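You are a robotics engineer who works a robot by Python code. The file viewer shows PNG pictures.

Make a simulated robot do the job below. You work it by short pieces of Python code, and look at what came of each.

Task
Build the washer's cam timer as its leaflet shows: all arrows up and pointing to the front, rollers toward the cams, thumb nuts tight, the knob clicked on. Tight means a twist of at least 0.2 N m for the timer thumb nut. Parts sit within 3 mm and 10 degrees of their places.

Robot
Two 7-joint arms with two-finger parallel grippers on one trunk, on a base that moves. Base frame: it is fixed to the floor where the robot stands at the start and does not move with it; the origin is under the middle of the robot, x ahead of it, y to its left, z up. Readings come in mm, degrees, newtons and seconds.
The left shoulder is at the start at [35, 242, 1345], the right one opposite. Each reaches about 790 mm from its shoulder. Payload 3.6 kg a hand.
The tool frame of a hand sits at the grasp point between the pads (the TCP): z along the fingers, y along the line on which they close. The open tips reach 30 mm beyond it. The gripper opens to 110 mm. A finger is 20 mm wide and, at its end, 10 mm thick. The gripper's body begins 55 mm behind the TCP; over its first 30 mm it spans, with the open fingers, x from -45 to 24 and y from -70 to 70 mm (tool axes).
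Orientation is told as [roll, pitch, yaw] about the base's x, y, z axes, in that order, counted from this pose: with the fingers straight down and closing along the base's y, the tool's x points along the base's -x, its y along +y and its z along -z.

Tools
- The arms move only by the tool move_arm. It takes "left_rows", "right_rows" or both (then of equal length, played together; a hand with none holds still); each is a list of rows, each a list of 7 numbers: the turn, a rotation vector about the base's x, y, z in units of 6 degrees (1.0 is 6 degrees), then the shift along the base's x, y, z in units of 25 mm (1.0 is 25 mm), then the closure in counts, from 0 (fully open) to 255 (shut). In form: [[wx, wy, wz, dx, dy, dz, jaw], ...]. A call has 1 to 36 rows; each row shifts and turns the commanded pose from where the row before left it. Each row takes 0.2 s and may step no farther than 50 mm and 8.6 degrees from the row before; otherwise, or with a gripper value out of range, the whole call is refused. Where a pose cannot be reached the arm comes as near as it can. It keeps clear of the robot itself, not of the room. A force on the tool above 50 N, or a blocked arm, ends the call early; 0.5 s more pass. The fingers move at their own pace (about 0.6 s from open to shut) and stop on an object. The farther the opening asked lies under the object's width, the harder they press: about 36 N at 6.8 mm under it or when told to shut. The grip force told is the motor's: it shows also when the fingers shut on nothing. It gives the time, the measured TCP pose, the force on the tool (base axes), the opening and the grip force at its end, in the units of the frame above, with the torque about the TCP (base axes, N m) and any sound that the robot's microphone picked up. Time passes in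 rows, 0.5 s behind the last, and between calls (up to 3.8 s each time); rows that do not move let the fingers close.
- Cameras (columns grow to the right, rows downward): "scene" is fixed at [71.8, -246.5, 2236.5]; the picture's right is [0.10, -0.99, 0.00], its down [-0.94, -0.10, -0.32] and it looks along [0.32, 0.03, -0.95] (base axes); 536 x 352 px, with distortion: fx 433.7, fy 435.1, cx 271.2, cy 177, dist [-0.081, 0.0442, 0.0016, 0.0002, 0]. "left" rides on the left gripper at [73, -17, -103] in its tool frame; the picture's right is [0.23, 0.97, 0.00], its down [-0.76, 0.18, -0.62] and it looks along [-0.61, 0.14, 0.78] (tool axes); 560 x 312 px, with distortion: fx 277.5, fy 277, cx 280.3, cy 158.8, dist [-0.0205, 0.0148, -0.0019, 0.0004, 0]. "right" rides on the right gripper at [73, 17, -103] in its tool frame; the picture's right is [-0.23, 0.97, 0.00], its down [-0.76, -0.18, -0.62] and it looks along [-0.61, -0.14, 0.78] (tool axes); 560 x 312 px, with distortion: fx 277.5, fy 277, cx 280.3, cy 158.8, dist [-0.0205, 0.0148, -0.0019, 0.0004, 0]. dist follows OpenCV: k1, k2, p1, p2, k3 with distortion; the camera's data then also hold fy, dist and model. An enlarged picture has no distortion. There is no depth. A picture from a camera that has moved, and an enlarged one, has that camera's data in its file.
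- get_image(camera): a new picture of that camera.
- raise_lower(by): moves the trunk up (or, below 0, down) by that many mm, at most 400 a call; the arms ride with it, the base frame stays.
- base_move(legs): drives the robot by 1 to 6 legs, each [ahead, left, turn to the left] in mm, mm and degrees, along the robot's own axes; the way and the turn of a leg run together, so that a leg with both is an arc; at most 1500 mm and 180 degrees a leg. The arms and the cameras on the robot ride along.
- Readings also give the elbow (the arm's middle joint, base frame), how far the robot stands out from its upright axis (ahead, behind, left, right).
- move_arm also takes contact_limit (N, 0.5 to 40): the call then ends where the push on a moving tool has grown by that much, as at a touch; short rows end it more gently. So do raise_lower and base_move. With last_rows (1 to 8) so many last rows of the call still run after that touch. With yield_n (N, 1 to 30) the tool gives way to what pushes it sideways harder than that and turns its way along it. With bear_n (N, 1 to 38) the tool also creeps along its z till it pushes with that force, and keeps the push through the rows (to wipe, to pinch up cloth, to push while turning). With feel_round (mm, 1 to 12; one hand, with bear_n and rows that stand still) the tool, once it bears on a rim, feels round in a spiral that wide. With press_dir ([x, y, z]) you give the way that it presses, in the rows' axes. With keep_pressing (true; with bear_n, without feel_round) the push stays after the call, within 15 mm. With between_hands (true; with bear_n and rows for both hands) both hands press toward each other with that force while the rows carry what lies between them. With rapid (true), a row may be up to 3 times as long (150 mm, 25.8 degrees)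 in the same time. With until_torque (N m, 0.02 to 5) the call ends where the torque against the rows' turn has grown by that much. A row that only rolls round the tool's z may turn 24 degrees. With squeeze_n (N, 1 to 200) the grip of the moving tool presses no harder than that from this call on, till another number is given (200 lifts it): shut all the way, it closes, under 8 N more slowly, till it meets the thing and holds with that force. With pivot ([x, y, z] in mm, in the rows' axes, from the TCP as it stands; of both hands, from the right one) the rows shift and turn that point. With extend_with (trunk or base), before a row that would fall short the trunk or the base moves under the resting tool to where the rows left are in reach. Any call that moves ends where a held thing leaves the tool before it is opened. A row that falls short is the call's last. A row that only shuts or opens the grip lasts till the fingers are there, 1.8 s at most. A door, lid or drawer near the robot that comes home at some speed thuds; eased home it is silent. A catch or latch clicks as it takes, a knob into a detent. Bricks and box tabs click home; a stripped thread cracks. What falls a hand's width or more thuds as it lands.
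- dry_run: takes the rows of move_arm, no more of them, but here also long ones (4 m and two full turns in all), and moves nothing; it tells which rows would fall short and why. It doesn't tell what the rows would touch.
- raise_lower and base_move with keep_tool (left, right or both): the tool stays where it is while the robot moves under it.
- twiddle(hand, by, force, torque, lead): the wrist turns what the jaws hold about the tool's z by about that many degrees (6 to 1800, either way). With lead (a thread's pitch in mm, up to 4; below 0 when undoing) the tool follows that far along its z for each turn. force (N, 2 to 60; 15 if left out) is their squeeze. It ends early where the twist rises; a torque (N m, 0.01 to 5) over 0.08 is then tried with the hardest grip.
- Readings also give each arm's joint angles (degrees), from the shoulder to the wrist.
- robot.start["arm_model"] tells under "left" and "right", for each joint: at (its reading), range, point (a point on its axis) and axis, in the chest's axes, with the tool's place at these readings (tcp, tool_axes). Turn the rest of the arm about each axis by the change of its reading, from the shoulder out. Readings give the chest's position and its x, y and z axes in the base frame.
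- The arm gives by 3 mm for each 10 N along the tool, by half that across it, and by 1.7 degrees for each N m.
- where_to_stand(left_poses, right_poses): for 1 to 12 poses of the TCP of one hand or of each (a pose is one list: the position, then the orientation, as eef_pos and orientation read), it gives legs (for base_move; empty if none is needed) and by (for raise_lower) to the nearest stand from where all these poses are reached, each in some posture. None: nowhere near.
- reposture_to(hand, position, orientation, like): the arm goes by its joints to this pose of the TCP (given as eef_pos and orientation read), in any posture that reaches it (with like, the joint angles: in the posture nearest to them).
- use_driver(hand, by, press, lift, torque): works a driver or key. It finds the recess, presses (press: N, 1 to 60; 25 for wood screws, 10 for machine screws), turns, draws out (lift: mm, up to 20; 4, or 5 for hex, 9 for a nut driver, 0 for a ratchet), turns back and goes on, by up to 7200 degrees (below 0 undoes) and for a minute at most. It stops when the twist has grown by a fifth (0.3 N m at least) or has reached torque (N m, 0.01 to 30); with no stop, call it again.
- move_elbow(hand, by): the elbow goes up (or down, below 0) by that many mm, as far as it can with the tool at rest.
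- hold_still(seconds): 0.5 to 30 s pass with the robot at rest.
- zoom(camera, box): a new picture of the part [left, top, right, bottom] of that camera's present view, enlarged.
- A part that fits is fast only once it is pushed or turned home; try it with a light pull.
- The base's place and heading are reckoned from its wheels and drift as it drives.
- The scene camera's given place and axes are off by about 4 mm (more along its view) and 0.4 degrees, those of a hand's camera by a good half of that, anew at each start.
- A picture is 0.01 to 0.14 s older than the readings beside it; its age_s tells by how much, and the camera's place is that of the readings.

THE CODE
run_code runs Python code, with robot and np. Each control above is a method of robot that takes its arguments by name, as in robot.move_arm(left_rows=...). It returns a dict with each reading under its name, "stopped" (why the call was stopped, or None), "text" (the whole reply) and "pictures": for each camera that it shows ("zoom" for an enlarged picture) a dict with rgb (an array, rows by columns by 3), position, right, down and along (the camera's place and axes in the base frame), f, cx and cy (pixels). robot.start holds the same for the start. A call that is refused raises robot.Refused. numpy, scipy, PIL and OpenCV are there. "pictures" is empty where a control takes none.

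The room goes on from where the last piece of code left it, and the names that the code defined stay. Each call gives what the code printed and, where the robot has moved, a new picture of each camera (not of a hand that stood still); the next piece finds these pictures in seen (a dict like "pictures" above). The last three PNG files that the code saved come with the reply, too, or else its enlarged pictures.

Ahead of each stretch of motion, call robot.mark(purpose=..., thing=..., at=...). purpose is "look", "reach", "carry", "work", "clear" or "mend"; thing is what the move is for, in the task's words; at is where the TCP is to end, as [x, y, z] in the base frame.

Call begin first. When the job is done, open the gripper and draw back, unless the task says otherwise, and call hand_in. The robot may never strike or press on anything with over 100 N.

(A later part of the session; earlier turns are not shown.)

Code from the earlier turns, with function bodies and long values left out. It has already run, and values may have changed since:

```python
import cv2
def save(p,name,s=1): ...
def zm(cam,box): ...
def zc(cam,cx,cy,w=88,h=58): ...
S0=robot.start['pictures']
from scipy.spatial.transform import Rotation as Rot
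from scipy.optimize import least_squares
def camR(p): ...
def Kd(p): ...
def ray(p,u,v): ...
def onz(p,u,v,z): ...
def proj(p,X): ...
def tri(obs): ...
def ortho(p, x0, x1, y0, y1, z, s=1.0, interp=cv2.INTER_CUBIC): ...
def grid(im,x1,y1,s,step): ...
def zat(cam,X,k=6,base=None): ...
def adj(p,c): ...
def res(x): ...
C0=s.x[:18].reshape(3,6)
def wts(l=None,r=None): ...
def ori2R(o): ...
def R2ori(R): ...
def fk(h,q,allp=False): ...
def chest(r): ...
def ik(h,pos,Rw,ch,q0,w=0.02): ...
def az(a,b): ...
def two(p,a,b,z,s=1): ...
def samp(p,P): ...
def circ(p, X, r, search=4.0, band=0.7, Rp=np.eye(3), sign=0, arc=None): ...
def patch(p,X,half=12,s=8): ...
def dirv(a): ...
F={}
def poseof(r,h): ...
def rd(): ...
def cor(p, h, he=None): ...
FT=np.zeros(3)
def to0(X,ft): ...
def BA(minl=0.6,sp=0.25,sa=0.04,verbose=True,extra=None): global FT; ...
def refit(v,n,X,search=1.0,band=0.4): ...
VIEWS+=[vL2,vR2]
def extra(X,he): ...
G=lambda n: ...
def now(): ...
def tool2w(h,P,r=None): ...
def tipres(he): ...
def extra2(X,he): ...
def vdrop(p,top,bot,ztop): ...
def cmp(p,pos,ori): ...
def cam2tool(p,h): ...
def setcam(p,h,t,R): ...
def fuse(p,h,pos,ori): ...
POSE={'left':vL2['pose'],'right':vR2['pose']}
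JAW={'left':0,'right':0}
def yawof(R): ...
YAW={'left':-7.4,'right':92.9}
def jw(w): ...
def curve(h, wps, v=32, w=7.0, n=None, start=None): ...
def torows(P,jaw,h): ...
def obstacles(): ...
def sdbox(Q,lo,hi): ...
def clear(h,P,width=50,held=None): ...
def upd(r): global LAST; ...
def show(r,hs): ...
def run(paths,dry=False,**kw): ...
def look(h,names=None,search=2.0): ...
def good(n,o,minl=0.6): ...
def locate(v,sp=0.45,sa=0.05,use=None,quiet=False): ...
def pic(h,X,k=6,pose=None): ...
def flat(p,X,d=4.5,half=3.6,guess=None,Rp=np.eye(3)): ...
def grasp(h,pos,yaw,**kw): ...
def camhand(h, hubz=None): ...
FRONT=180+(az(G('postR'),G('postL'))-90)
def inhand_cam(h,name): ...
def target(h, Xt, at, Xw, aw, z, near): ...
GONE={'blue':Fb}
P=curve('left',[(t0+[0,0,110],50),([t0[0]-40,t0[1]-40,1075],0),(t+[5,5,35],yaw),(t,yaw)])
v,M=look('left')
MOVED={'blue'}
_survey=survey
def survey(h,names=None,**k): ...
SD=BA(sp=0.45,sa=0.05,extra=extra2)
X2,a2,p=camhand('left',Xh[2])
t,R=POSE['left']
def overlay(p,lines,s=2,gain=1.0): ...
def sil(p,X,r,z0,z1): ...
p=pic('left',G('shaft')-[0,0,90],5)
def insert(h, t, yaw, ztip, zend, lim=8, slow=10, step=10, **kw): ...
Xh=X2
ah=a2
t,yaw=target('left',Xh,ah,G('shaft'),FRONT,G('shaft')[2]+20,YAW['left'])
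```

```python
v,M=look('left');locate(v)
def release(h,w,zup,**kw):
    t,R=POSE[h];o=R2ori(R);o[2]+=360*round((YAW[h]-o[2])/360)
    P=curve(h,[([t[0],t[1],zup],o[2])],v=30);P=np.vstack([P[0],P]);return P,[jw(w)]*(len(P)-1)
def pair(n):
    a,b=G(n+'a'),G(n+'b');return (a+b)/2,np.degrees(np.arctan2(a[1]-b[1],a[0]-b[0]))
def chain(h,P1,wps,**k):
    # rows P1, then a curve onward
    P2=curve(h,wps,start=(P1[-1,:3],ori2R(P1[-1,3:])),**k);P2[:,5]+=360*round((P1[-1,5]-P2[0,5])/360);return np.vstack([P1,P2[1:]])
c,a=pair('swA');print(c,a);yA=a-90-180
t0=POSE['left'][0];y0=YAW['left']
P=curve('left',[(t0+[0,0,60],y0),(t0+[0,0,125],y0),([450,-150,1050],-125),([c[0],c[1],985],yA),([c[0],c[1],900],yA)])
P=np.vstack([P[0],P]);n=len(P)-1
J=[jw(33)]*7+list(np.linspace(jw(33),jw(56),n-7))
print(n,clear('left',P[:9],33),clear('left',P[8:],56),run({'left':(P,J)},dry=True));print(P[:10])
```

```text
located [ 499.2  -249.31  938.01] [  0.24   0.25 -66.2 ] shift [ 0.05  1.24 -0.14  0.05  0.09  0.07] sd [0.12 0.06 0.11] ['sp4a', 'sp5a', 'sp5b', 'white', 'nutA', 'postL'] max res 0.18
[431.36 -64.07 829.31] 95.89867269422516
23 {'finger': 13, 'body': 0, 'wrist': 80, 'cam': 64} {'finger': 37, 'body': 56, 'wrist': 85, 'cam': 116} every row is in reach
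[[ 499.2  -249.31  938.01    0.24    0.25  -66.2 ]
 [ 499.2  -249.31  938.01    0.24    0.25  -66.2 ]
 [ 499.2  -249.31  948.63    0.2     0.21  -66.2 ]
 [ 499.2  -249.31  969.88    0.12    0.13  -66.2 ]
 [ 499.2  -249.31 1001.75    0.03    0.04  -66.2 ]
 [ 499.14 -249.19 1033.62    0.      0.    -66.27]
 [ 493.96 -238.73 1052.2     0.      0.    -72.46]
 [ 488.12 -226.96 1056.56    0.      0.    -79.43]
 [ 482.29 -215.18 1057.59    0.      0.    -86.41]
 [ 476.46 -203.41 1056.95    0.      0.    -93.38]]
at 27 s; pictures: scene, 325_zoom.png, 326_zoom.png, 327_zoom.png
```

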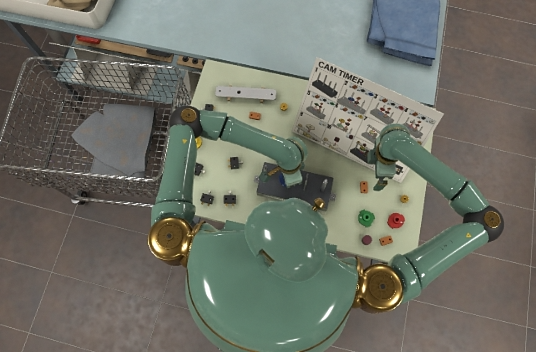

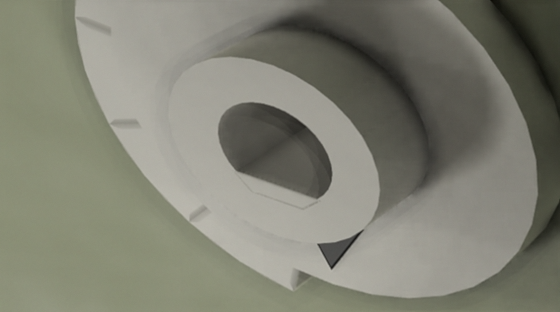

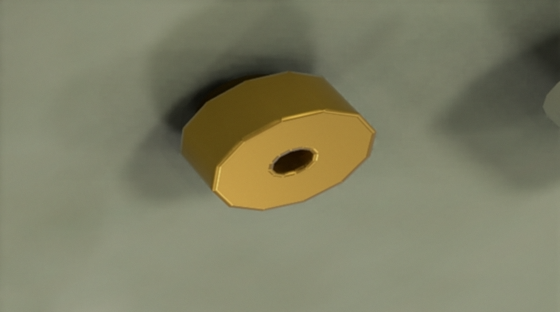

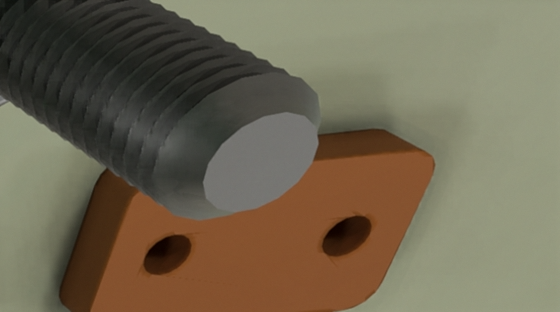

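```python
P,J=release('left',33,1036)
robot.mark(purpose='clear',thing='blue cam',at=[499,-249,1036])
r=run({'left':(P,J)})
v,M=look('left');locate(v);VIEWS.append(v)
def ring(X,r,n=36): return np.array([X+r*dirv(a) for a in np.linspace(0,360,n,endpoint=False)])
S=G('shaft')*[1,1,0]
p=pic('left',S+[0,0,870],3)
save(overlay(p,[ring(S+[0,0,863],26),ring(S+[0,0,875],12)],gain=1.4),'a.png')
```

```text
t 29.1 stopped: None []
left [498.6, -250.9, 1035.6] [-0.4, -0.3, -66.2] F [0.5, 0.5, 1.0] M [0.0, -0.03, 0.01] w 32.9 g 0.1 
  q [107.0, 18.4, -100.4, 112.9, 125.2, -95.0, 62.8] elbow [524.0, 34.2, 1273.9]
["left joints allow a turn about the tool's z of: [270.0, -160.0]"]
located [ 498.87 -249.36 1035.99] [ -0.32  -0.22 -66.2 ] shift [ 0.26  0.49  0.31  0.   -0.05  0.05] sd [0.1  0.1  0.08] ['sp2a', 'sp2b', 'sp4a', 'sp4b', 'sp5a', 'sp5b', 'green', 'white', 'nutA', 'knob', 'shaft', 'plR'] max res 0.10
at 29 s; pictures: scene, left, a.png
```

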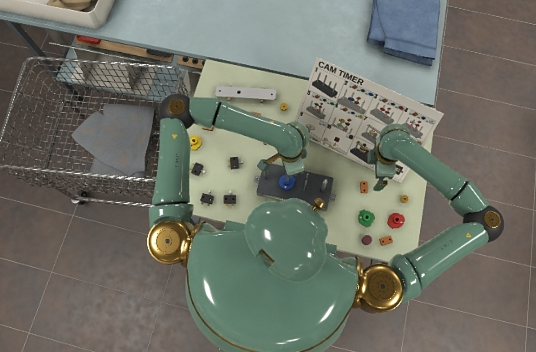

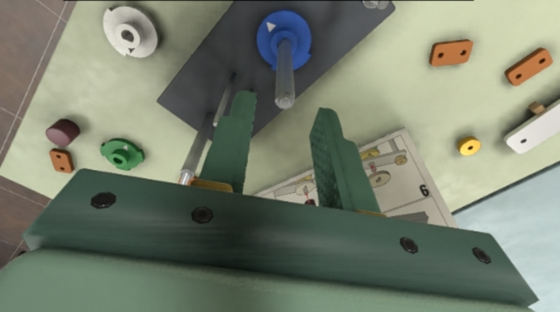

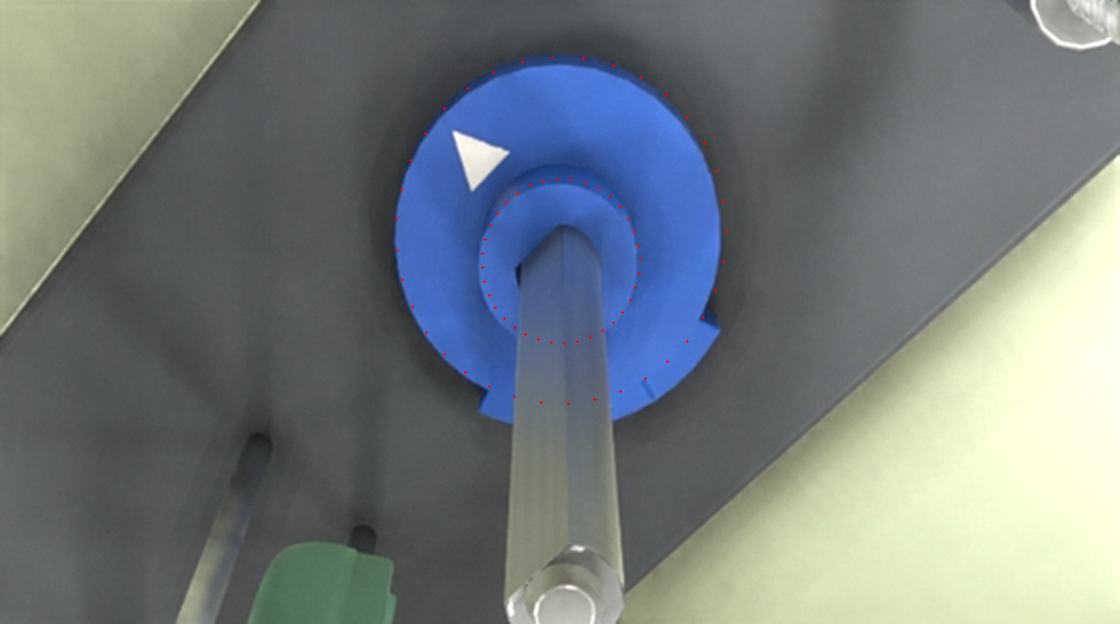

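```python
c,a=pair('swA');yA=a-270
t0=POSE['left'][0];y0=YAW['left']
P=curve('left',[([455,-160,1050],-120),([c[0],c[1],990],yA),([c[0],c[1],895],yA)])
print(len(P),clear('left',P,56),run({'left':(P,jw(56))},dry=True))
robot.mark(purpose='reach',thing='switch',at=[float(c[0]),float(c[1]),849])
r=run({'left':(P,jw(56))})
v,M=look('left');locate(v);save(M,'a.png')
p=pic('left',c,3);save(p,'b.png',2)
```

```text
20 {'finger': 27, 'body': 56, 'wrist': 82, 'cam': 115} every row is in reach
t 33.5 stopped: None []
left [431.1, -64.7, 895.4] [0.1, 0.0, -174.1] F [-0.1, 0.4, -0.6] M [0.03, 0.03, 0.0] w 55.5 g 0.1 
  q [65.0, 56.1, -90.6, 138.7, 90.7, -103.6, -50.5] elbow [413.7, 219.8, 1121.8]
["left joints allow a turn about the tool's z of: [120.0, -220.0]"]
located [431.9  -64.01 894.71] [   0.07   -0.02 -174.2 ] shift [ 0.76  0.11 -0.12 -0.01 -0.01 -0.02] sd [0.14 0.08 0.24] ['swAa', 'swAb', 'swBb'] max res 0.09
at 33 s; pictures: scene, left, a.png, b.png
```

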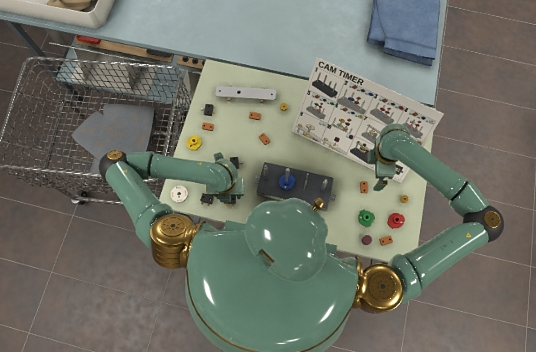

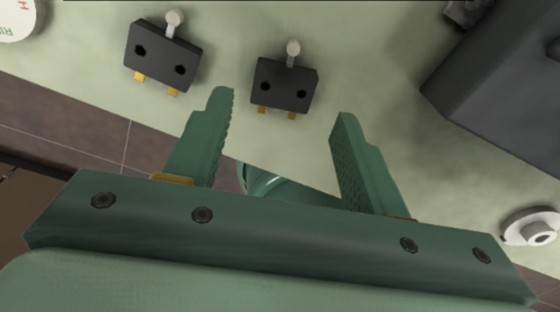

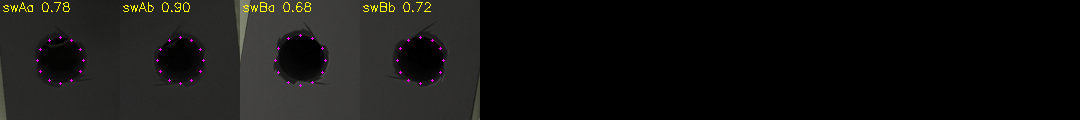

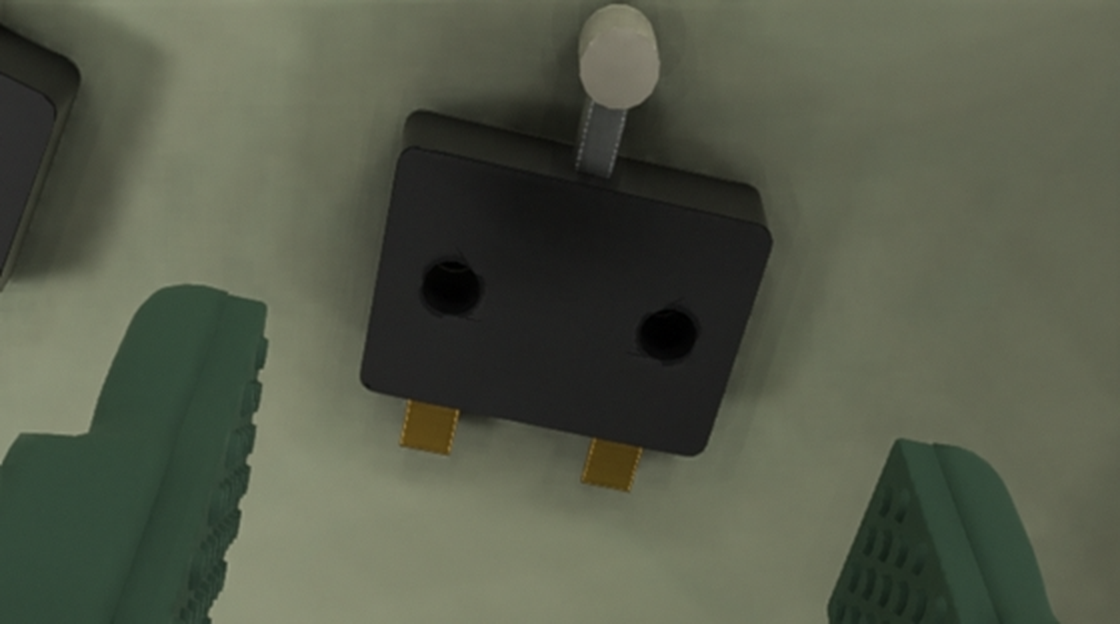

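```python
# register the scene camera in the present frame
sb=robot.get_image(camera='scene')['pictures']['scene']
Rf=Rot.from_euler('z',FT[2],degrees=True).as_matrix();cc=np.array([500,-250,0])
def s1(p):
    q=adj(p,C0[0]);q['position']=Rf@(q['position']-cc)+cc+np.r_[FT[:2],0]
    for k in ('right','down','along'): q[k]=Rf@q[k]
    return q
SO=[]
for n in ('yellow','green','red','dial','shaft','sp3a','sp3b','sp1a','sp1b','sp5a','sp5b','nutA','nutB','sp4a','sp4b'):
    zz=s1(zat('scene',G(n),6,s1(sb)));Xc,r_,rms,inl,con=circ(zz,G(n),F[n][1],5,band=1.2,sign=F[n][2])
    if inl>.55: SO.append((n,zz,proj(zz,Xc)[0]))
SCX=least_squares(lambda x:np.r_[np.concatenate([(proj(adj(p,x),G(n))[0]-uv)/0.4 for n,p,uv in SO]),x/[5,5,5,.3,.3,.3]],np.zeros(6),loss='soft_l1').x
print([n for n,p,uv in SO],SCX)
def spic(X,k=6): return adj(s1(zat('scene',X,k,adj(s1(sb),SCX))),SCX)
pc=cor(setcam(S0['left'],'left',*POSE['left']),'left');C=pc['position'];Rc=camR(pc)
p=spic(C)
def cube(hs,z0,z1):
    L=[]
    V=lambda a,b,c:C+Rc.T@np.array([a,b,c])
    for zz in (z0,z1):
        for a,b,c_,d in ((-1,-1,1,-1),(1,-1,1,1),(1,1,-1,1),(-1,1,-1,-1)): L.append(np.linspace(V(a*hs,b*hs,zz),V(c_*hs,d*hs,zz),8))
    return L
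save(overlay(p,cube(12,0,-24)+[C[None]]),'a.png')
```

```text
['yellow', 'green', 'red', 'dial', 'shaft', 'sp3a', 'sp3b', 'sp1a', 'sp1b', 'sp5a', 'sp5b', 'nutA', 'nutB', 'sp4a', 'sp4b'] [-1.94  3.63 -6.69 -0.18 -0.03 -0.23]
at 33 s; pictures: a.png
```

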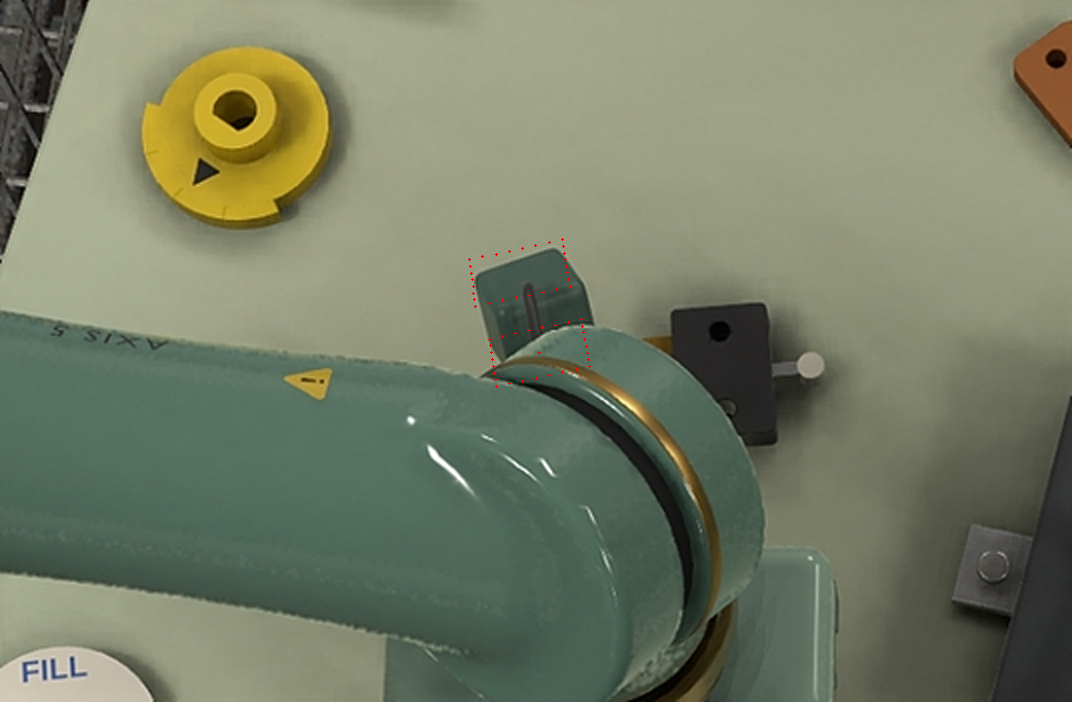

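```python
def inhand_pair(h,hz):
    t,R=POSE[h];p=pic(h,t+R@[0,0,hz],3.6);pt=cor(setcam(p,h,np.zeros(3),np.eye(3)),h)
    A=circ(pt,[0,12,hz],2.95,2.4,sign=1);B=circ(pt,[0,-12,hz],2.95,2.4,sign=1)
    d=A[0]-B[0];a=np.degrees(np.arctan2(d[1],d[0]))-90
    print('holes',A[0],np.round(A[1:],2),B[0],np.round(B[1:],2),'dist %.2f'%np.linalg.norm(d),'heading %.2f'%a)
    return (A[0]+B[0])/2,a,overlay(pt,[ring(A[0],A[1],12),ring(B[0],B[1],12)],gain=1.8)
VIEWS.append(v)
c,a=pair('swA');TZ=G('sp3a')[2]-8;print(TZ)
r=grasp('left',[c[0],c[1],TZ+33.5],a-270);MOVED|={'swAa','swAb'}
v,M=look('left');locate(v)
t,R=POSE['left'];hz=(R.T@(c-t))[2];Xh,ah,im=inhand_pair('left',hz);save(im,'a.png')
```

```text
817.4467016179404
t 36.1 stopped: None []
left [431.6, -65.7, 851.1] [0.1, 0.0, -174.0] F [-0.6, -0.6, 0.1] M [-0.01, 0.0, 0.0] w 39.2 g 36.3 
  q [58.8, 54.3, -91.9, 133.1, 81.6, -98.5, -54.7] elbow [407.0, 216.9, 1096.6]
["left joints allow a turn about the tool's z of: [120.0, -230.0]"]
located [431.87 -64.87 850.62] [   0.12   -0.05 -174.1 ] shift [ 0.7   0.49 -0.17 -0.   -0.   -0.01] sd [0.25 0.17 0.37] ['swBa', 'swBb'] max res 0.04
holes [-0.64 12.09 21.3 ] [ 3.    0.07  0.82 18.09] [ -0.74 -11.9   21.3 ] [ 3.04  0.07  0.83 22.6 ] dist 24.00 heading -0.26
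at 36 s; pictures: scene, left, a.png
```

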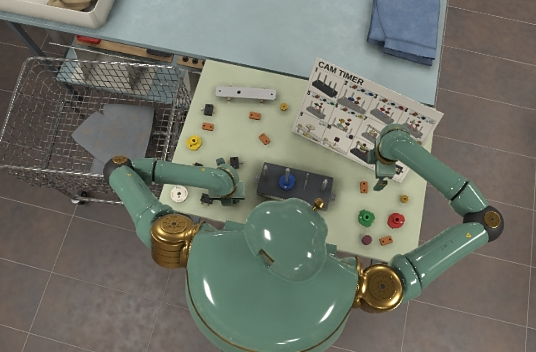

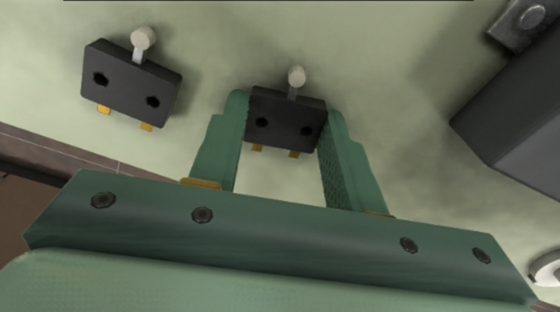

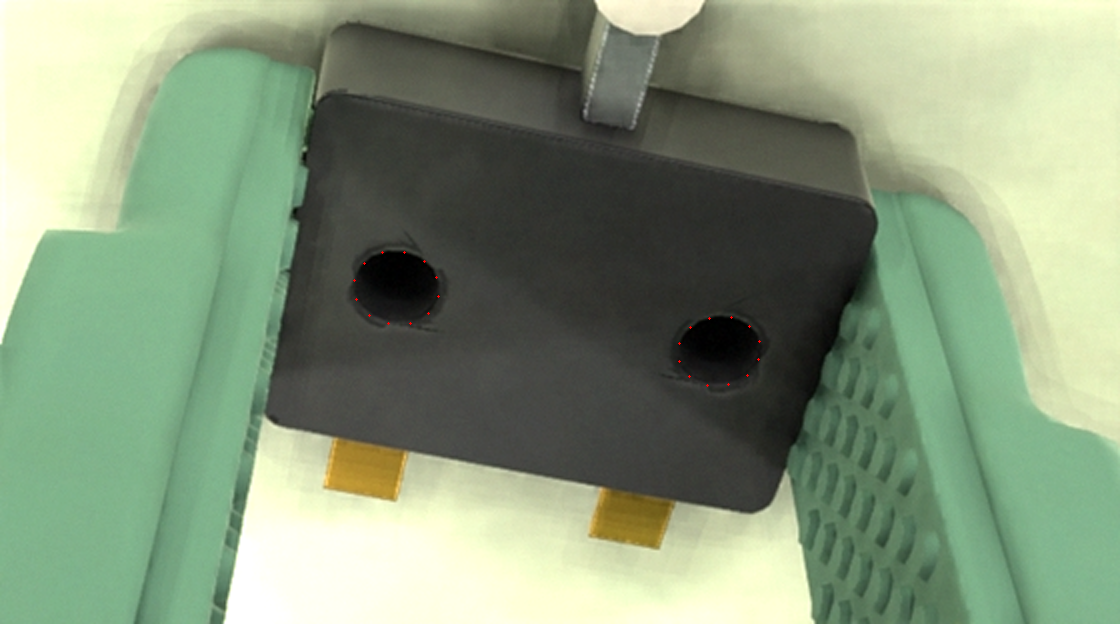

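```python
def rods(): 
    a,b=G('rodB'),G('rodF');return (a+b)/2
ROLL=FRONT-90
def offs(h,Xt,at,th,Xw):
    t,R=POSE[h];d=t+R@(Xt+[0,0,th])-Xw;print('underside - tip',d,'heading %.2f'%np.degrees(np.arctan2(*(R@dirv(at))[1::-1])),'tilt',R2ori(R)[:2])
t,yaw=target('left',Xh,ah,rods(),ROLL,rods()[2]+12+7,-98);print(t,yaw)
t0=POSE['left'][0];y0=YAW['left']
P=curve('left',[(t0+[0,0,70],y0),([445,-125,1010],-150),([475,-230,1070],-115),(t+[0,0,50],yaw),(t,yaw)])
print(len(P),clear('left',P,40,(33,34)),run({'left':(P,255)},dry=True))
robot.mark(purpose='carry',thing='switch',at=[float(t[0]),float(t[1]),906])
r=run({'left':(P,255)})
v,M=look('left');locate(v)
Xh,ah,im=inhand_pair('left',hz);offs('left',Xh,ah,12,rods());save(M,'a.png')
p=pic('left',rods()-[0,0,50],3)
save(overlay(p,sil(p,G('rodB'),2.5,855,950)+sil(p,G('rodF'),2.5,855,950),gain=1.6),'b.png')
```

```text
[ 490.24 -309.2   998.1 ] -98.0551137197734
18 {'finger': 12, 'body': 43, 'wrist': 65, 'cam': 96, 'held': 5} every row is in reach
t 39.9 stopped: None []
left [488.9, -309.3, 998.8] [0.2, 0.2, -98.2] F [0.4, -0.7, -0.5] M [0.0, 0.04, -0.01] w 39.2 g 35.9 
  q [98.3, 7.3, -98.2, 103.6, 119.9, -98.7, 35.6] elbow [525.1, -24.7, 1228.6]
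["left joints allow a turn about the tool's z of: [240.0, -190.0]"]
located [ 489.18 -308.12  997.96] [  0.21   0.32 -98.13] shift [0.28 0.84 0.01 0.03 0.   0.12] sd [0.25 0.22 0.27] ['sp3a', 'sp3b', 'white'] max res 0.06
holes [-0.69 12.05 21.3 ] [ 3.07  0.08  0.85 27.51] [ -0.7 -11.9  21.3] [ 3.03  0.07  0.65 34.15] dist 23.95 heading -0.02
underside - tip [-0.93  1.24  6.86] heading 81.89 tilt [0.21 0.32]
at 40 s; pictures: scene, left, a.png, b.png
```

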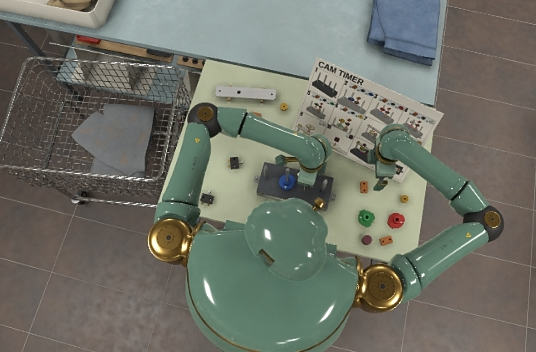

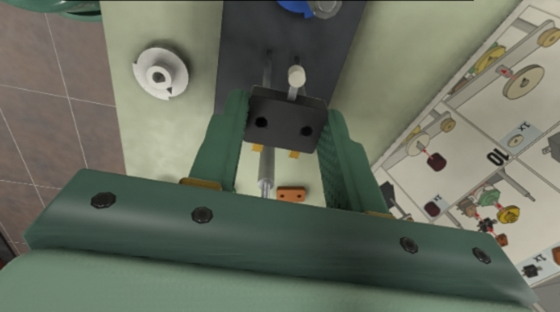

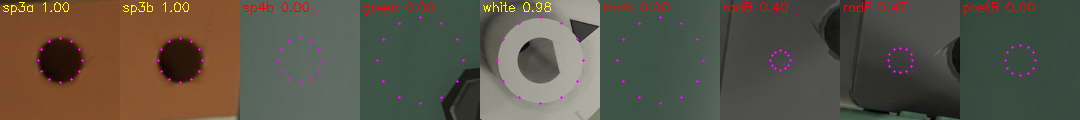

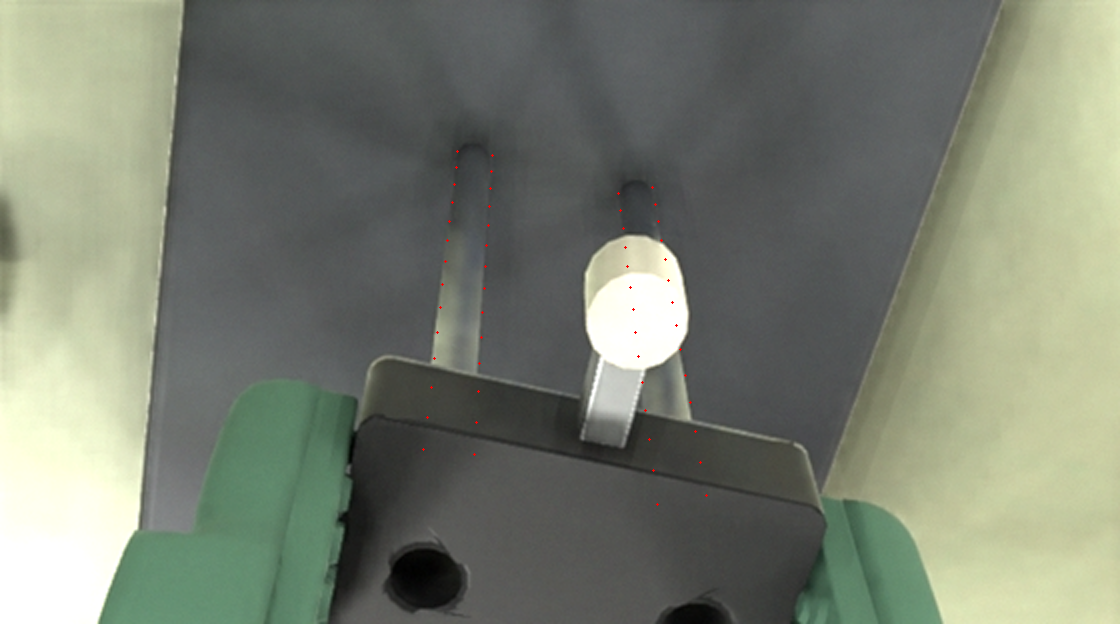

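```python
t,yaw=target('left',Xh,ah,rods(),ROLL,rods()[2]+12,YAW['left']);print(t,yaw)
r=insert('left',t,yaw,t[2],rods()[2]+3-55)
```

```text
[ 490.25 -309.19  991.1 ] -97.81679927398808
t 44.6 stopped: None []
left [491.6, -311.8, 905.7] [-0.3, -0.2, -97.7] F [-0.8, 0.9, 0.2] M [0.04, -0.01, 0.0] w 39.2 g 36.0 
  q [85.4, 6.6, -102.1, 98.0, 105.3, -93.6, 31.5] elbow [519.3, -26.5, 1159.3]
["left joints allow a turn about the tool's z of: [210.0, -180.0]"]
at 45 s; pictures: scene, left
```

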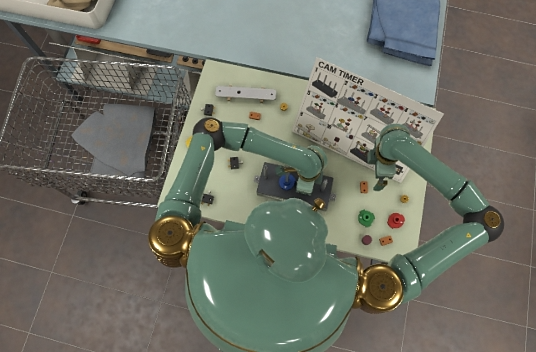

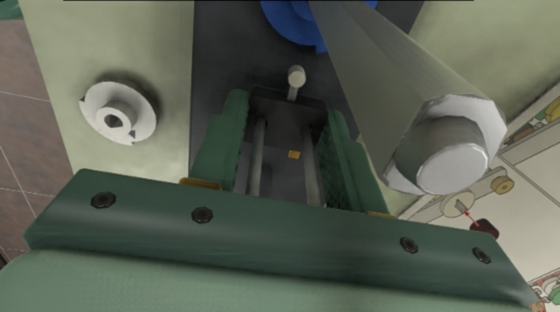

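```python
P,J=release('left',48,1030)
robot.mark(purpose='clear',thing='switch',at=[490,-309,1030])
r=run({'left':(P,J)})
v,M=look('left');locate(v);VIEWS.append(v)
BZ=G('shaft')[2]-135
def box(c,a,l,w,z):
    u,vv=dirv(a),dirv(a+90);c=np.array([c[0],c[1],z]);V=[c+u*l/2*i+vv*w/2*j for i,j in ((1,1),(1,-1),(-1,-1),(-1,1))]
    return np.vstack([np.linspace(V[i-1],V[i],8) for i in range(4)])
def stackpic(h,z,kind,k=2.5,gain=1.6):
    c=G('shaft') if kind=='cam' else rods()
    p=pic(h,np.array([c[0],c[1],z]),k)
    L=[ring(c*[1,1,0]+[0,0,z],12),ring(c*[1,1,0]+[0,0,z-12],25.5)] if kind=='cam' else [box(c,FRONT,40,28 if kind=='sw' else 24,z)]
    return overlay(p,L,gain=gain)
save(stackpic('left',BZ+12,'sw'),'a.png')
```

```text
t 46.8 stopped: None []
left [490.5, -309.5, 1029.5] [0.1, -0.1, -97.7] F [0.6, 0.6, 0.2] M [0.0, 0.0, 0.02] w 48.3 g 0.0 
  q [100.8, 7.6, -95.6, 103.5, 124.3, -101.3, 36.6] elbow [525.0, -24.0, 1248.9]
["left joints allow a turn about the tool's z of: [240.0, -180.0]"]
located [ 490.64 -309.38 1029.84] [  0.09  -0.1  -97.67] shift [-0.1  -0.2   0.16 -0.   -0.01  0.1 ] sd [0.08 0.11 0.19] ['sp3a', 'sp3b', 'white', 'rodB', 'rodF', 'postR'] max res 0.07
at 47 s; pictures: scene, left, a.png
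```

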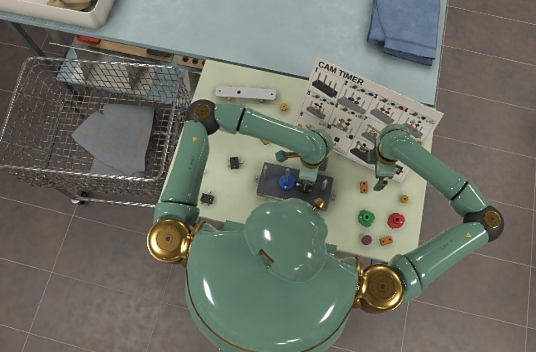

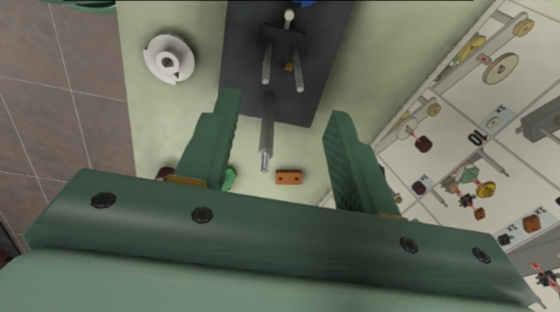

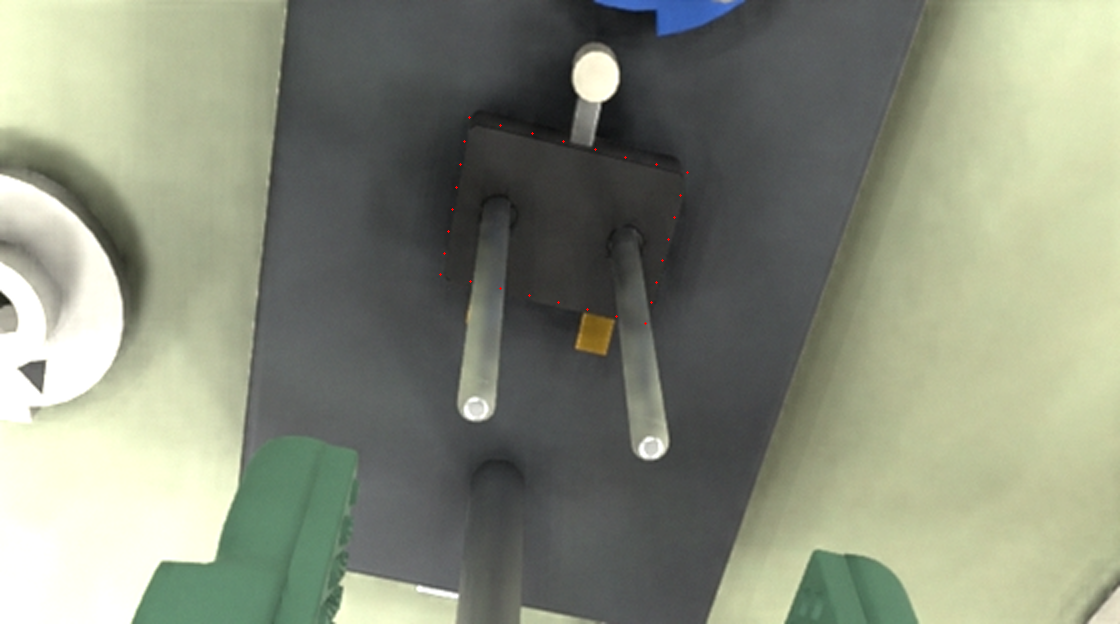

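```python
def reach_ok(paths):
    s=run(paths,dry=True);print(s);assert 'every row' in s
c,a=pair('swB');yB=a-270
P=curve('left',[([495,-150,1050],-130),([480,0,990],yB+10),([c[0]+5,c[1],915],yB),([c[0],c[1],890],yB)])
print(len(P),clear('left',P,56));reach_ok({'left':(P,jw(56))})
robot.mark(purpose='reach',thing='switch',at=[float(c[0]),float(c[1]),851])
r=run({'left':(P,jw(56))})
c,a=pair('sp3');y3=a+90
P=curve('right',[([c[0],c[1],960],y3),([c[0],c[1],890],y3)])
print(len(P),clear('right',P,90));reach_ok({'right':(P,jw(56))})
robot.mark(purpose='reach',thing='spacer',at=[float(c[0]),float(c[1]),849])
r=run({'right':(P,jw(56))})
v,M=look('right');VIEWS.append(v);SD=BA(sp=0.45,sa=0.05,extra=extra2);locate(v);save(M,'a.png')
```

```text
18 {'finger': 19, 'body': 95, 'wrist': 138, 'cam': 127}
every row is in reach
t 50.8 stopped: None []
left [425.1, 12.2, 890.3] [0.0, 0.0, 170.4] F [0.5, 0.0, 0.6] M [0.01, 0.01, -0.02] w 56.3 g 0.1 
  q [57.2, 73.4, -85.4, 140.8, 85.0, -93.7, -83.7] elbow [340.7, 279.5, 1152.2]
["left joints allow a turn about the tool's z of: [80.0, -250.0]"]
8 {'finger': 31, 'body': 51, 'wrist': 95, 'cam': 106}
every row is in reach
t 52.8 stopped: None []
right [520.1, -513.4, 890.1] [0.1, 0.0, 94.2] F [0.0, 0.2, -0.1] M [0.02, 0.04, -0.01] w 56.0 g 0.1 
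  q [74.3, 50.1, -89.3, 108.6, 99.6, -94.8, -12.9] elbow [326.9, -721.7, 1143.6]
["right joints allow a turn about the tool's z of: [180.0, -160.0]"]
HE
[[-1.86 -1.03  0.08  0.2  -0.11  0.05]
 [ 0.25 -1.36 -4.57  0.14  0.13 -0.  ]]
sd
[[0.2  0.36 0.39 0.03 0.05 0.05]
 [0.26 0.31 0.46 0.04 0.05 0.05]]
FT
[-1.    2.87  0.44]
view 0 left [-0.42 -0.2  -0.52  0.01  0.01  0.03] n 19 rms 0.040
view 1 right [-0.27  0.35 -0.5  -0.01  0.    0.02] n 18 rms 0.031
view 2 right [ 0.74 -0.03 -0.04  0.04  0.01 -0.01] n 10 rms 0.015
view 3 left [ 0.85 -1.18 -0.37  0.01 -0.03  0.  ] n 21 rms 0.069
view 4 right [-0.17 -0.55 -0.1  -0.02 -0.01  0.01] n 7 rms 0.047
view 5 left [ 0.37  0.13 -0.03  0.    0.1   0.  ] n 17 rms 0.033
view 6 right [ 0.04 -0.12 -0.11  0.01  0.    0.  ] n 2 rms 0.012
view 7 left [-0.01 -0.33  0.15  0.02 -0.01 -0.02] n 5 rms 0.009
view 8 left [ 0.14 -0.29  0.25  0.01 -0.09  0.01] n 12 rms 0.026
view 9 left [ 0.25 -0.02 -0.28 -0.02  0.02 -0.02] n 12 rms 0.022
view 10 left [ 0.02 -0.33 -0.14  0.01 -0.01  0.11] n 4 rms 0.028
view 11 left [-0.4   0.36  0.05  0.    0.04 -0.07] n 6 rms 0.015
view 12 right [-0.67 -0.26  0.04  0.   -0.02 -0.02] n 3 rms 0.012
located [ 520.31 -513.7   889.94] [ 0.06 -0.   94.26] shift [ 0.68 -0.29 -0.21 -0.   -0.01  0.01] sd [0.09 0.1  0.17] ['sp3a', 'sp3b', 'green'] max res 0.02
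at 53 s; pictures: scene, right, left, a.png
```

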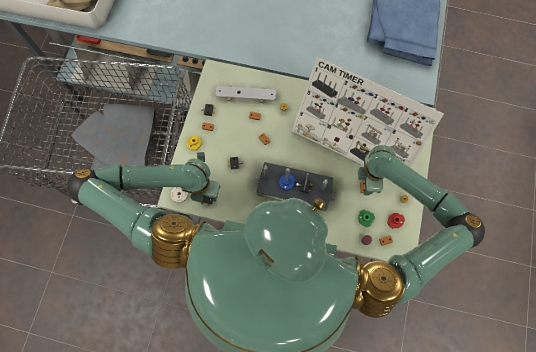

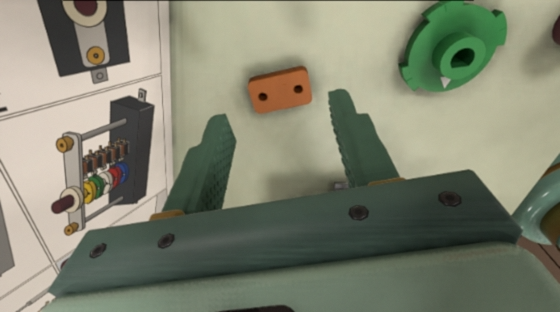

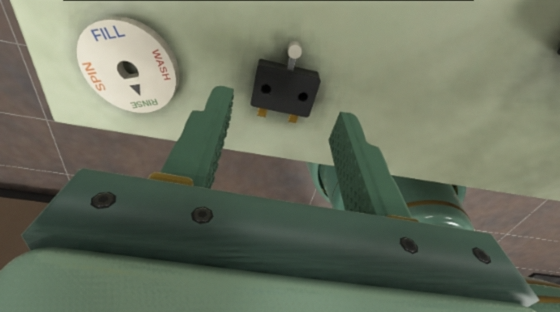

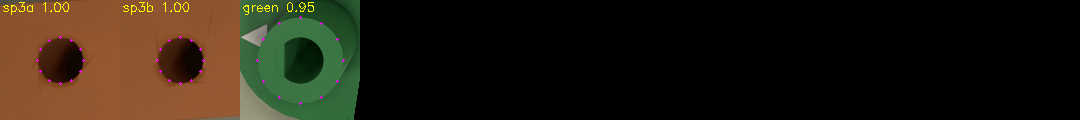

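```python
c,a=pair('sp3');TZ=G('sp3a')[2]-8
r=grasp('right',[c[0],c[1],TZ+32],a+90);MOVED|={'sp3a','sp3b'}
v,M=look('right');locate(v)
t,R=POSE['right'];hz=(R.T@(c-t))[2];Xh,ah,im=inhand_pair('right',hz);save(im,'a.png')
t,yaw=target('right',Xh,ah,rods(),ROLL+180,rods()[2]+8+7,82);print(t,yaw)
t0=POSE['right'][0];y0=YAW['right']
P=curve('right',[(t0+[0,0,80],y0),([505,-480,1030],88),([492,-360,1050],yaw),(t+[0,0,35],yaw),(t,yaw)])
print(len(P),clear('right',P,40,(24,32)));reach_ok({'right':(P,255)})
```

```text
t 54.8 stopped: None []
right [520.0, -513.0, 849.9] [-0.2, 0.1, 94.3] F [-1.1, -1.0, 3.4] M [0.0, 0.1, 0.02] w 39.4 g 36.1 
  q [69.5, 48.3, -89.7, 104.5, 93.7, -90.1, -16.0] elbow [327.5, -715.4, 1123.0]
["right joints allow a turn about the tool's z of: [180.0, -150.0]"]
located [ 519.9  -513.44  850.8 ] [-0.16  0.04 94.32] shift [-0.13 -0.05  0.08 -0.    0.    0.  ] sd [0.27 0.22 0.34] ['green'] max res 0.00
holes [-0.2  11.76 25.24] [ 2.99  0.03  1.   39.36] [ -0.18 -12.18  25.24] [ 2.99  0.02  1.   38.08] dist 23.94 heading 0.03
[ 489.82 -310.04  998.1 ] 82.22646921513063
15 {'finger': 12, 'body': 33, 'wrist': 76, 'cam': 88, 'held': 7}
every row is in reach
at 55 s; pictures: scene, right, a.png
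```

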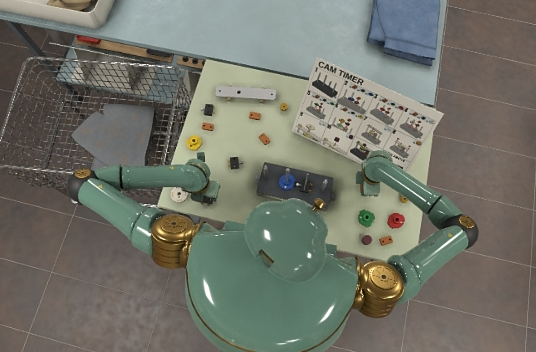

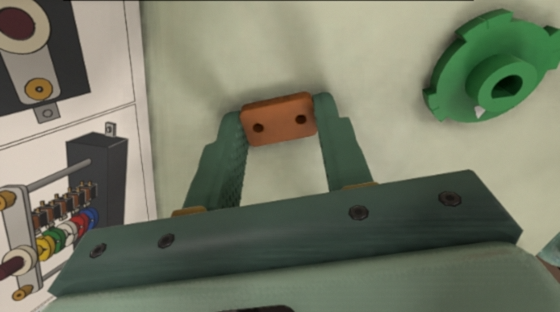

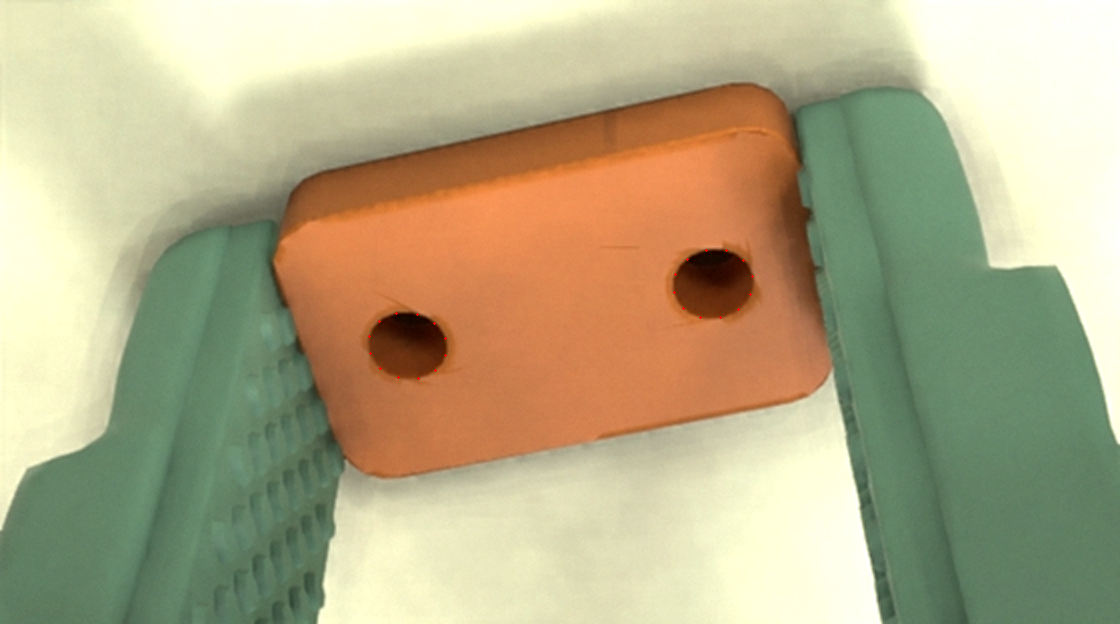

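```python
robot.mark(purpose='carry',thing='spacer',at=[float(t[0]),float(t[1]),906])
r=run({'right':(P,255)})
v,M=look('right');locate(v)
Xh,ah,im=inhand_pair('right',hz);offs('right',Xh,ah,8,rods());save(M,'a.png')
p=pic('right',rods()-[0,0,50],3)
save(overlay(p,sil(p,G('rodB'),2.5,867,950)+sil(p,G('rodF'),2.5,867,950)+[box(rods(),FRONT,40,28,BZ+12)],gain=1.6),'b.png')
```

```text
t 58.2 stopped: None []
right [490.5, -310.4, 998.4] [0.1, 0.1, 82.1] F [1.1, -0.6, 0.0] M [-0.01, -0.02, 0.01] w 39.4 g 36.0 
  q [95.1, 20.0, -95.9, 113.3, 118.2, -102.3, 36.0] elbow [442.6, -592.6, 1215.5]
["right joints allow a turn about the tool's z of: [190.0, -240.0]"]
located [ 490.28 -310.34  998.35] [ 0.04  0.11 82.06] shift [ 0.23 -0.14  0.39  0.   -0.04 -0.  ] sd [0.45 0.33 0.48] ['nutA', 'plR'] max res 0.11
holes [-0.25 11.78 25.24] [ 3.    0.02  0.85 40.11] [ -0.24 -12.18  25.24] [ 2.98  0.04  0.82 44.27] dist 23.95 heading 0.03
underside - tip [ 0.44 -0.3   7.24] heading -97.96 tilt [0.04 0.11]
at 58 s; pictures: scene, right, a.png, b.png
```

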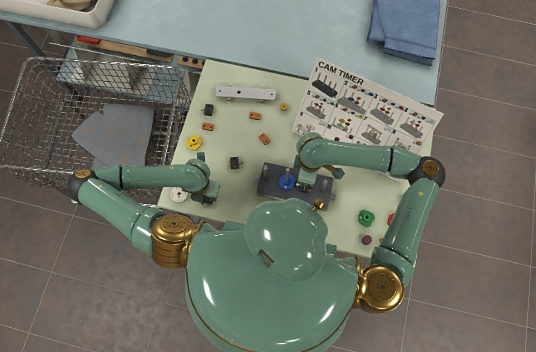

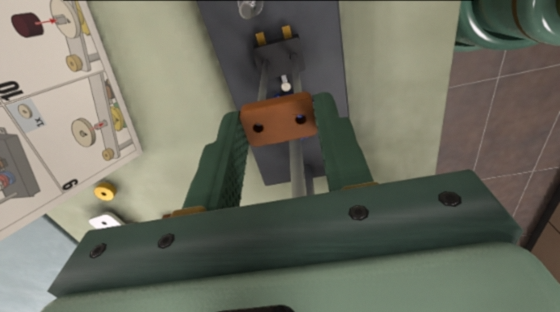

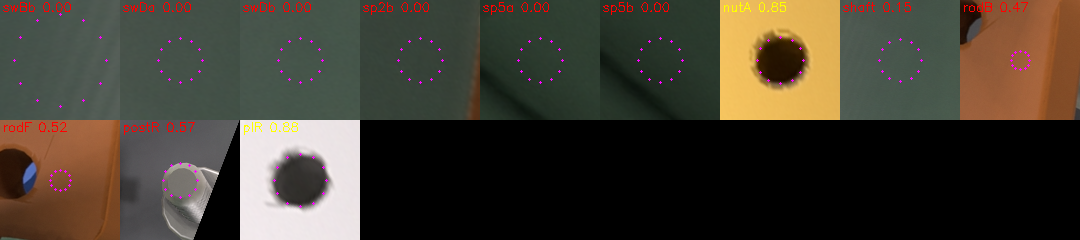

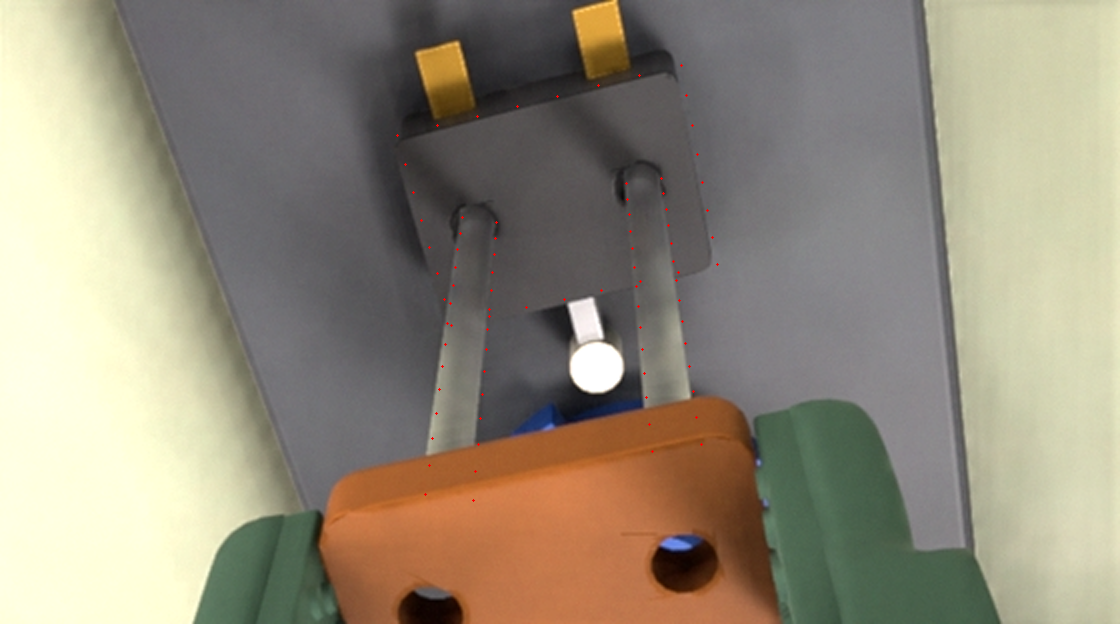

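```python
POSE['right']=(POSE['right'][0]+[-0.3,0,0],POSE['right'][1])
t,yaw=target('right',Xh,ah,rods(),ROLL+180,rods()[2]+8,YAW['right']);print(t,yaw)
r=insert('right',t,yaw,t[2],rods()[2]+3-55)
```

```text
[ 489.82 -310.1   991.1 ] 82.22519256058
t 62.7 stopped: None []
right [489.6, -309.5, 905.6] [0.1, 0.1, 82.1] F [2.4, 0.2, 1.9] M [-0.02, 0.01, -0.01] w 39.4 g 36.1 
  q [82.4, 19.2, -99.3, 108.4, 102.6, -97.8, 32.0] elbow [431.1, -590.3, 1148.3]
["right joints allow a turn about the tool's z of: [140.0, -210.0]"]
at 63 s; pictures: scene, right
```

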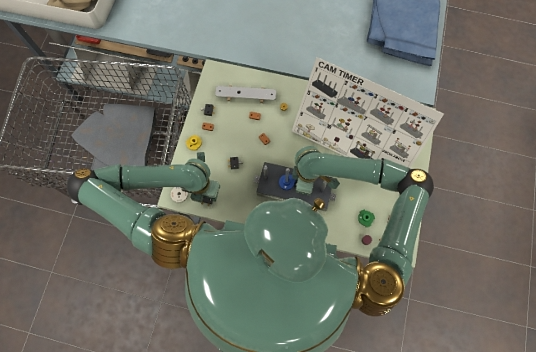

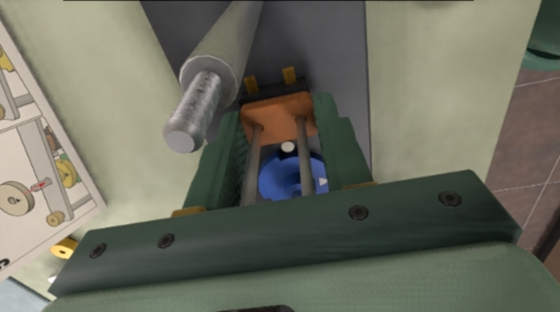

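```python
P,J=release('right',48,1030)
robot.mark(purpose='clear',thing='spacer',at=[490,-310,1030])
r=run({'right':(P,J)})
v,M=look('right');locate(v);VIEWS.append(v)
save(stackpic('right',BZ+20,'sp'),'a.png')
c=G('red');yR=69
P=curve('right',[([470,-450,1045],78),([c[0],c[1],1000],yR),([c[0],c[1],900],yR)])
print(len(P),clear('right',P,48));reach_ok({'right':(P,jw(42))})
```

```text
t 64.7 stopped: None []
right [489.2, -311.2, 1030.1] [0.0, 0.0, 82.1] F [-0.4, 0.4, 0.6] M [0.02, 0.01, -0.04] w 48.4 g 0.0 
  q [99.8, 20.3, -94.7, 114.2, 123.6, -103.3, 36.7] elbow [442.2, -594.2, 1238.1]
["right joints allow a turn about the tool's z of: [190.0, -240.0]"]
located [ 488.96 -310.18 1029.6 ] [-0.14 -0.04 82.04] shift [-0.18  0.54  0.06 -0.01 -0.14 -0.05] sd [0.08 0.18 0.33] ['nutA', 'shaft', 'rodB', 'rodF', 'plR'] max res 0.13
16 {'finger': 30, 'body': 93, 'wrist': 166, 'cam': 138}
every row is in reach
at 65 s; pictures: scene, right, a.png
```

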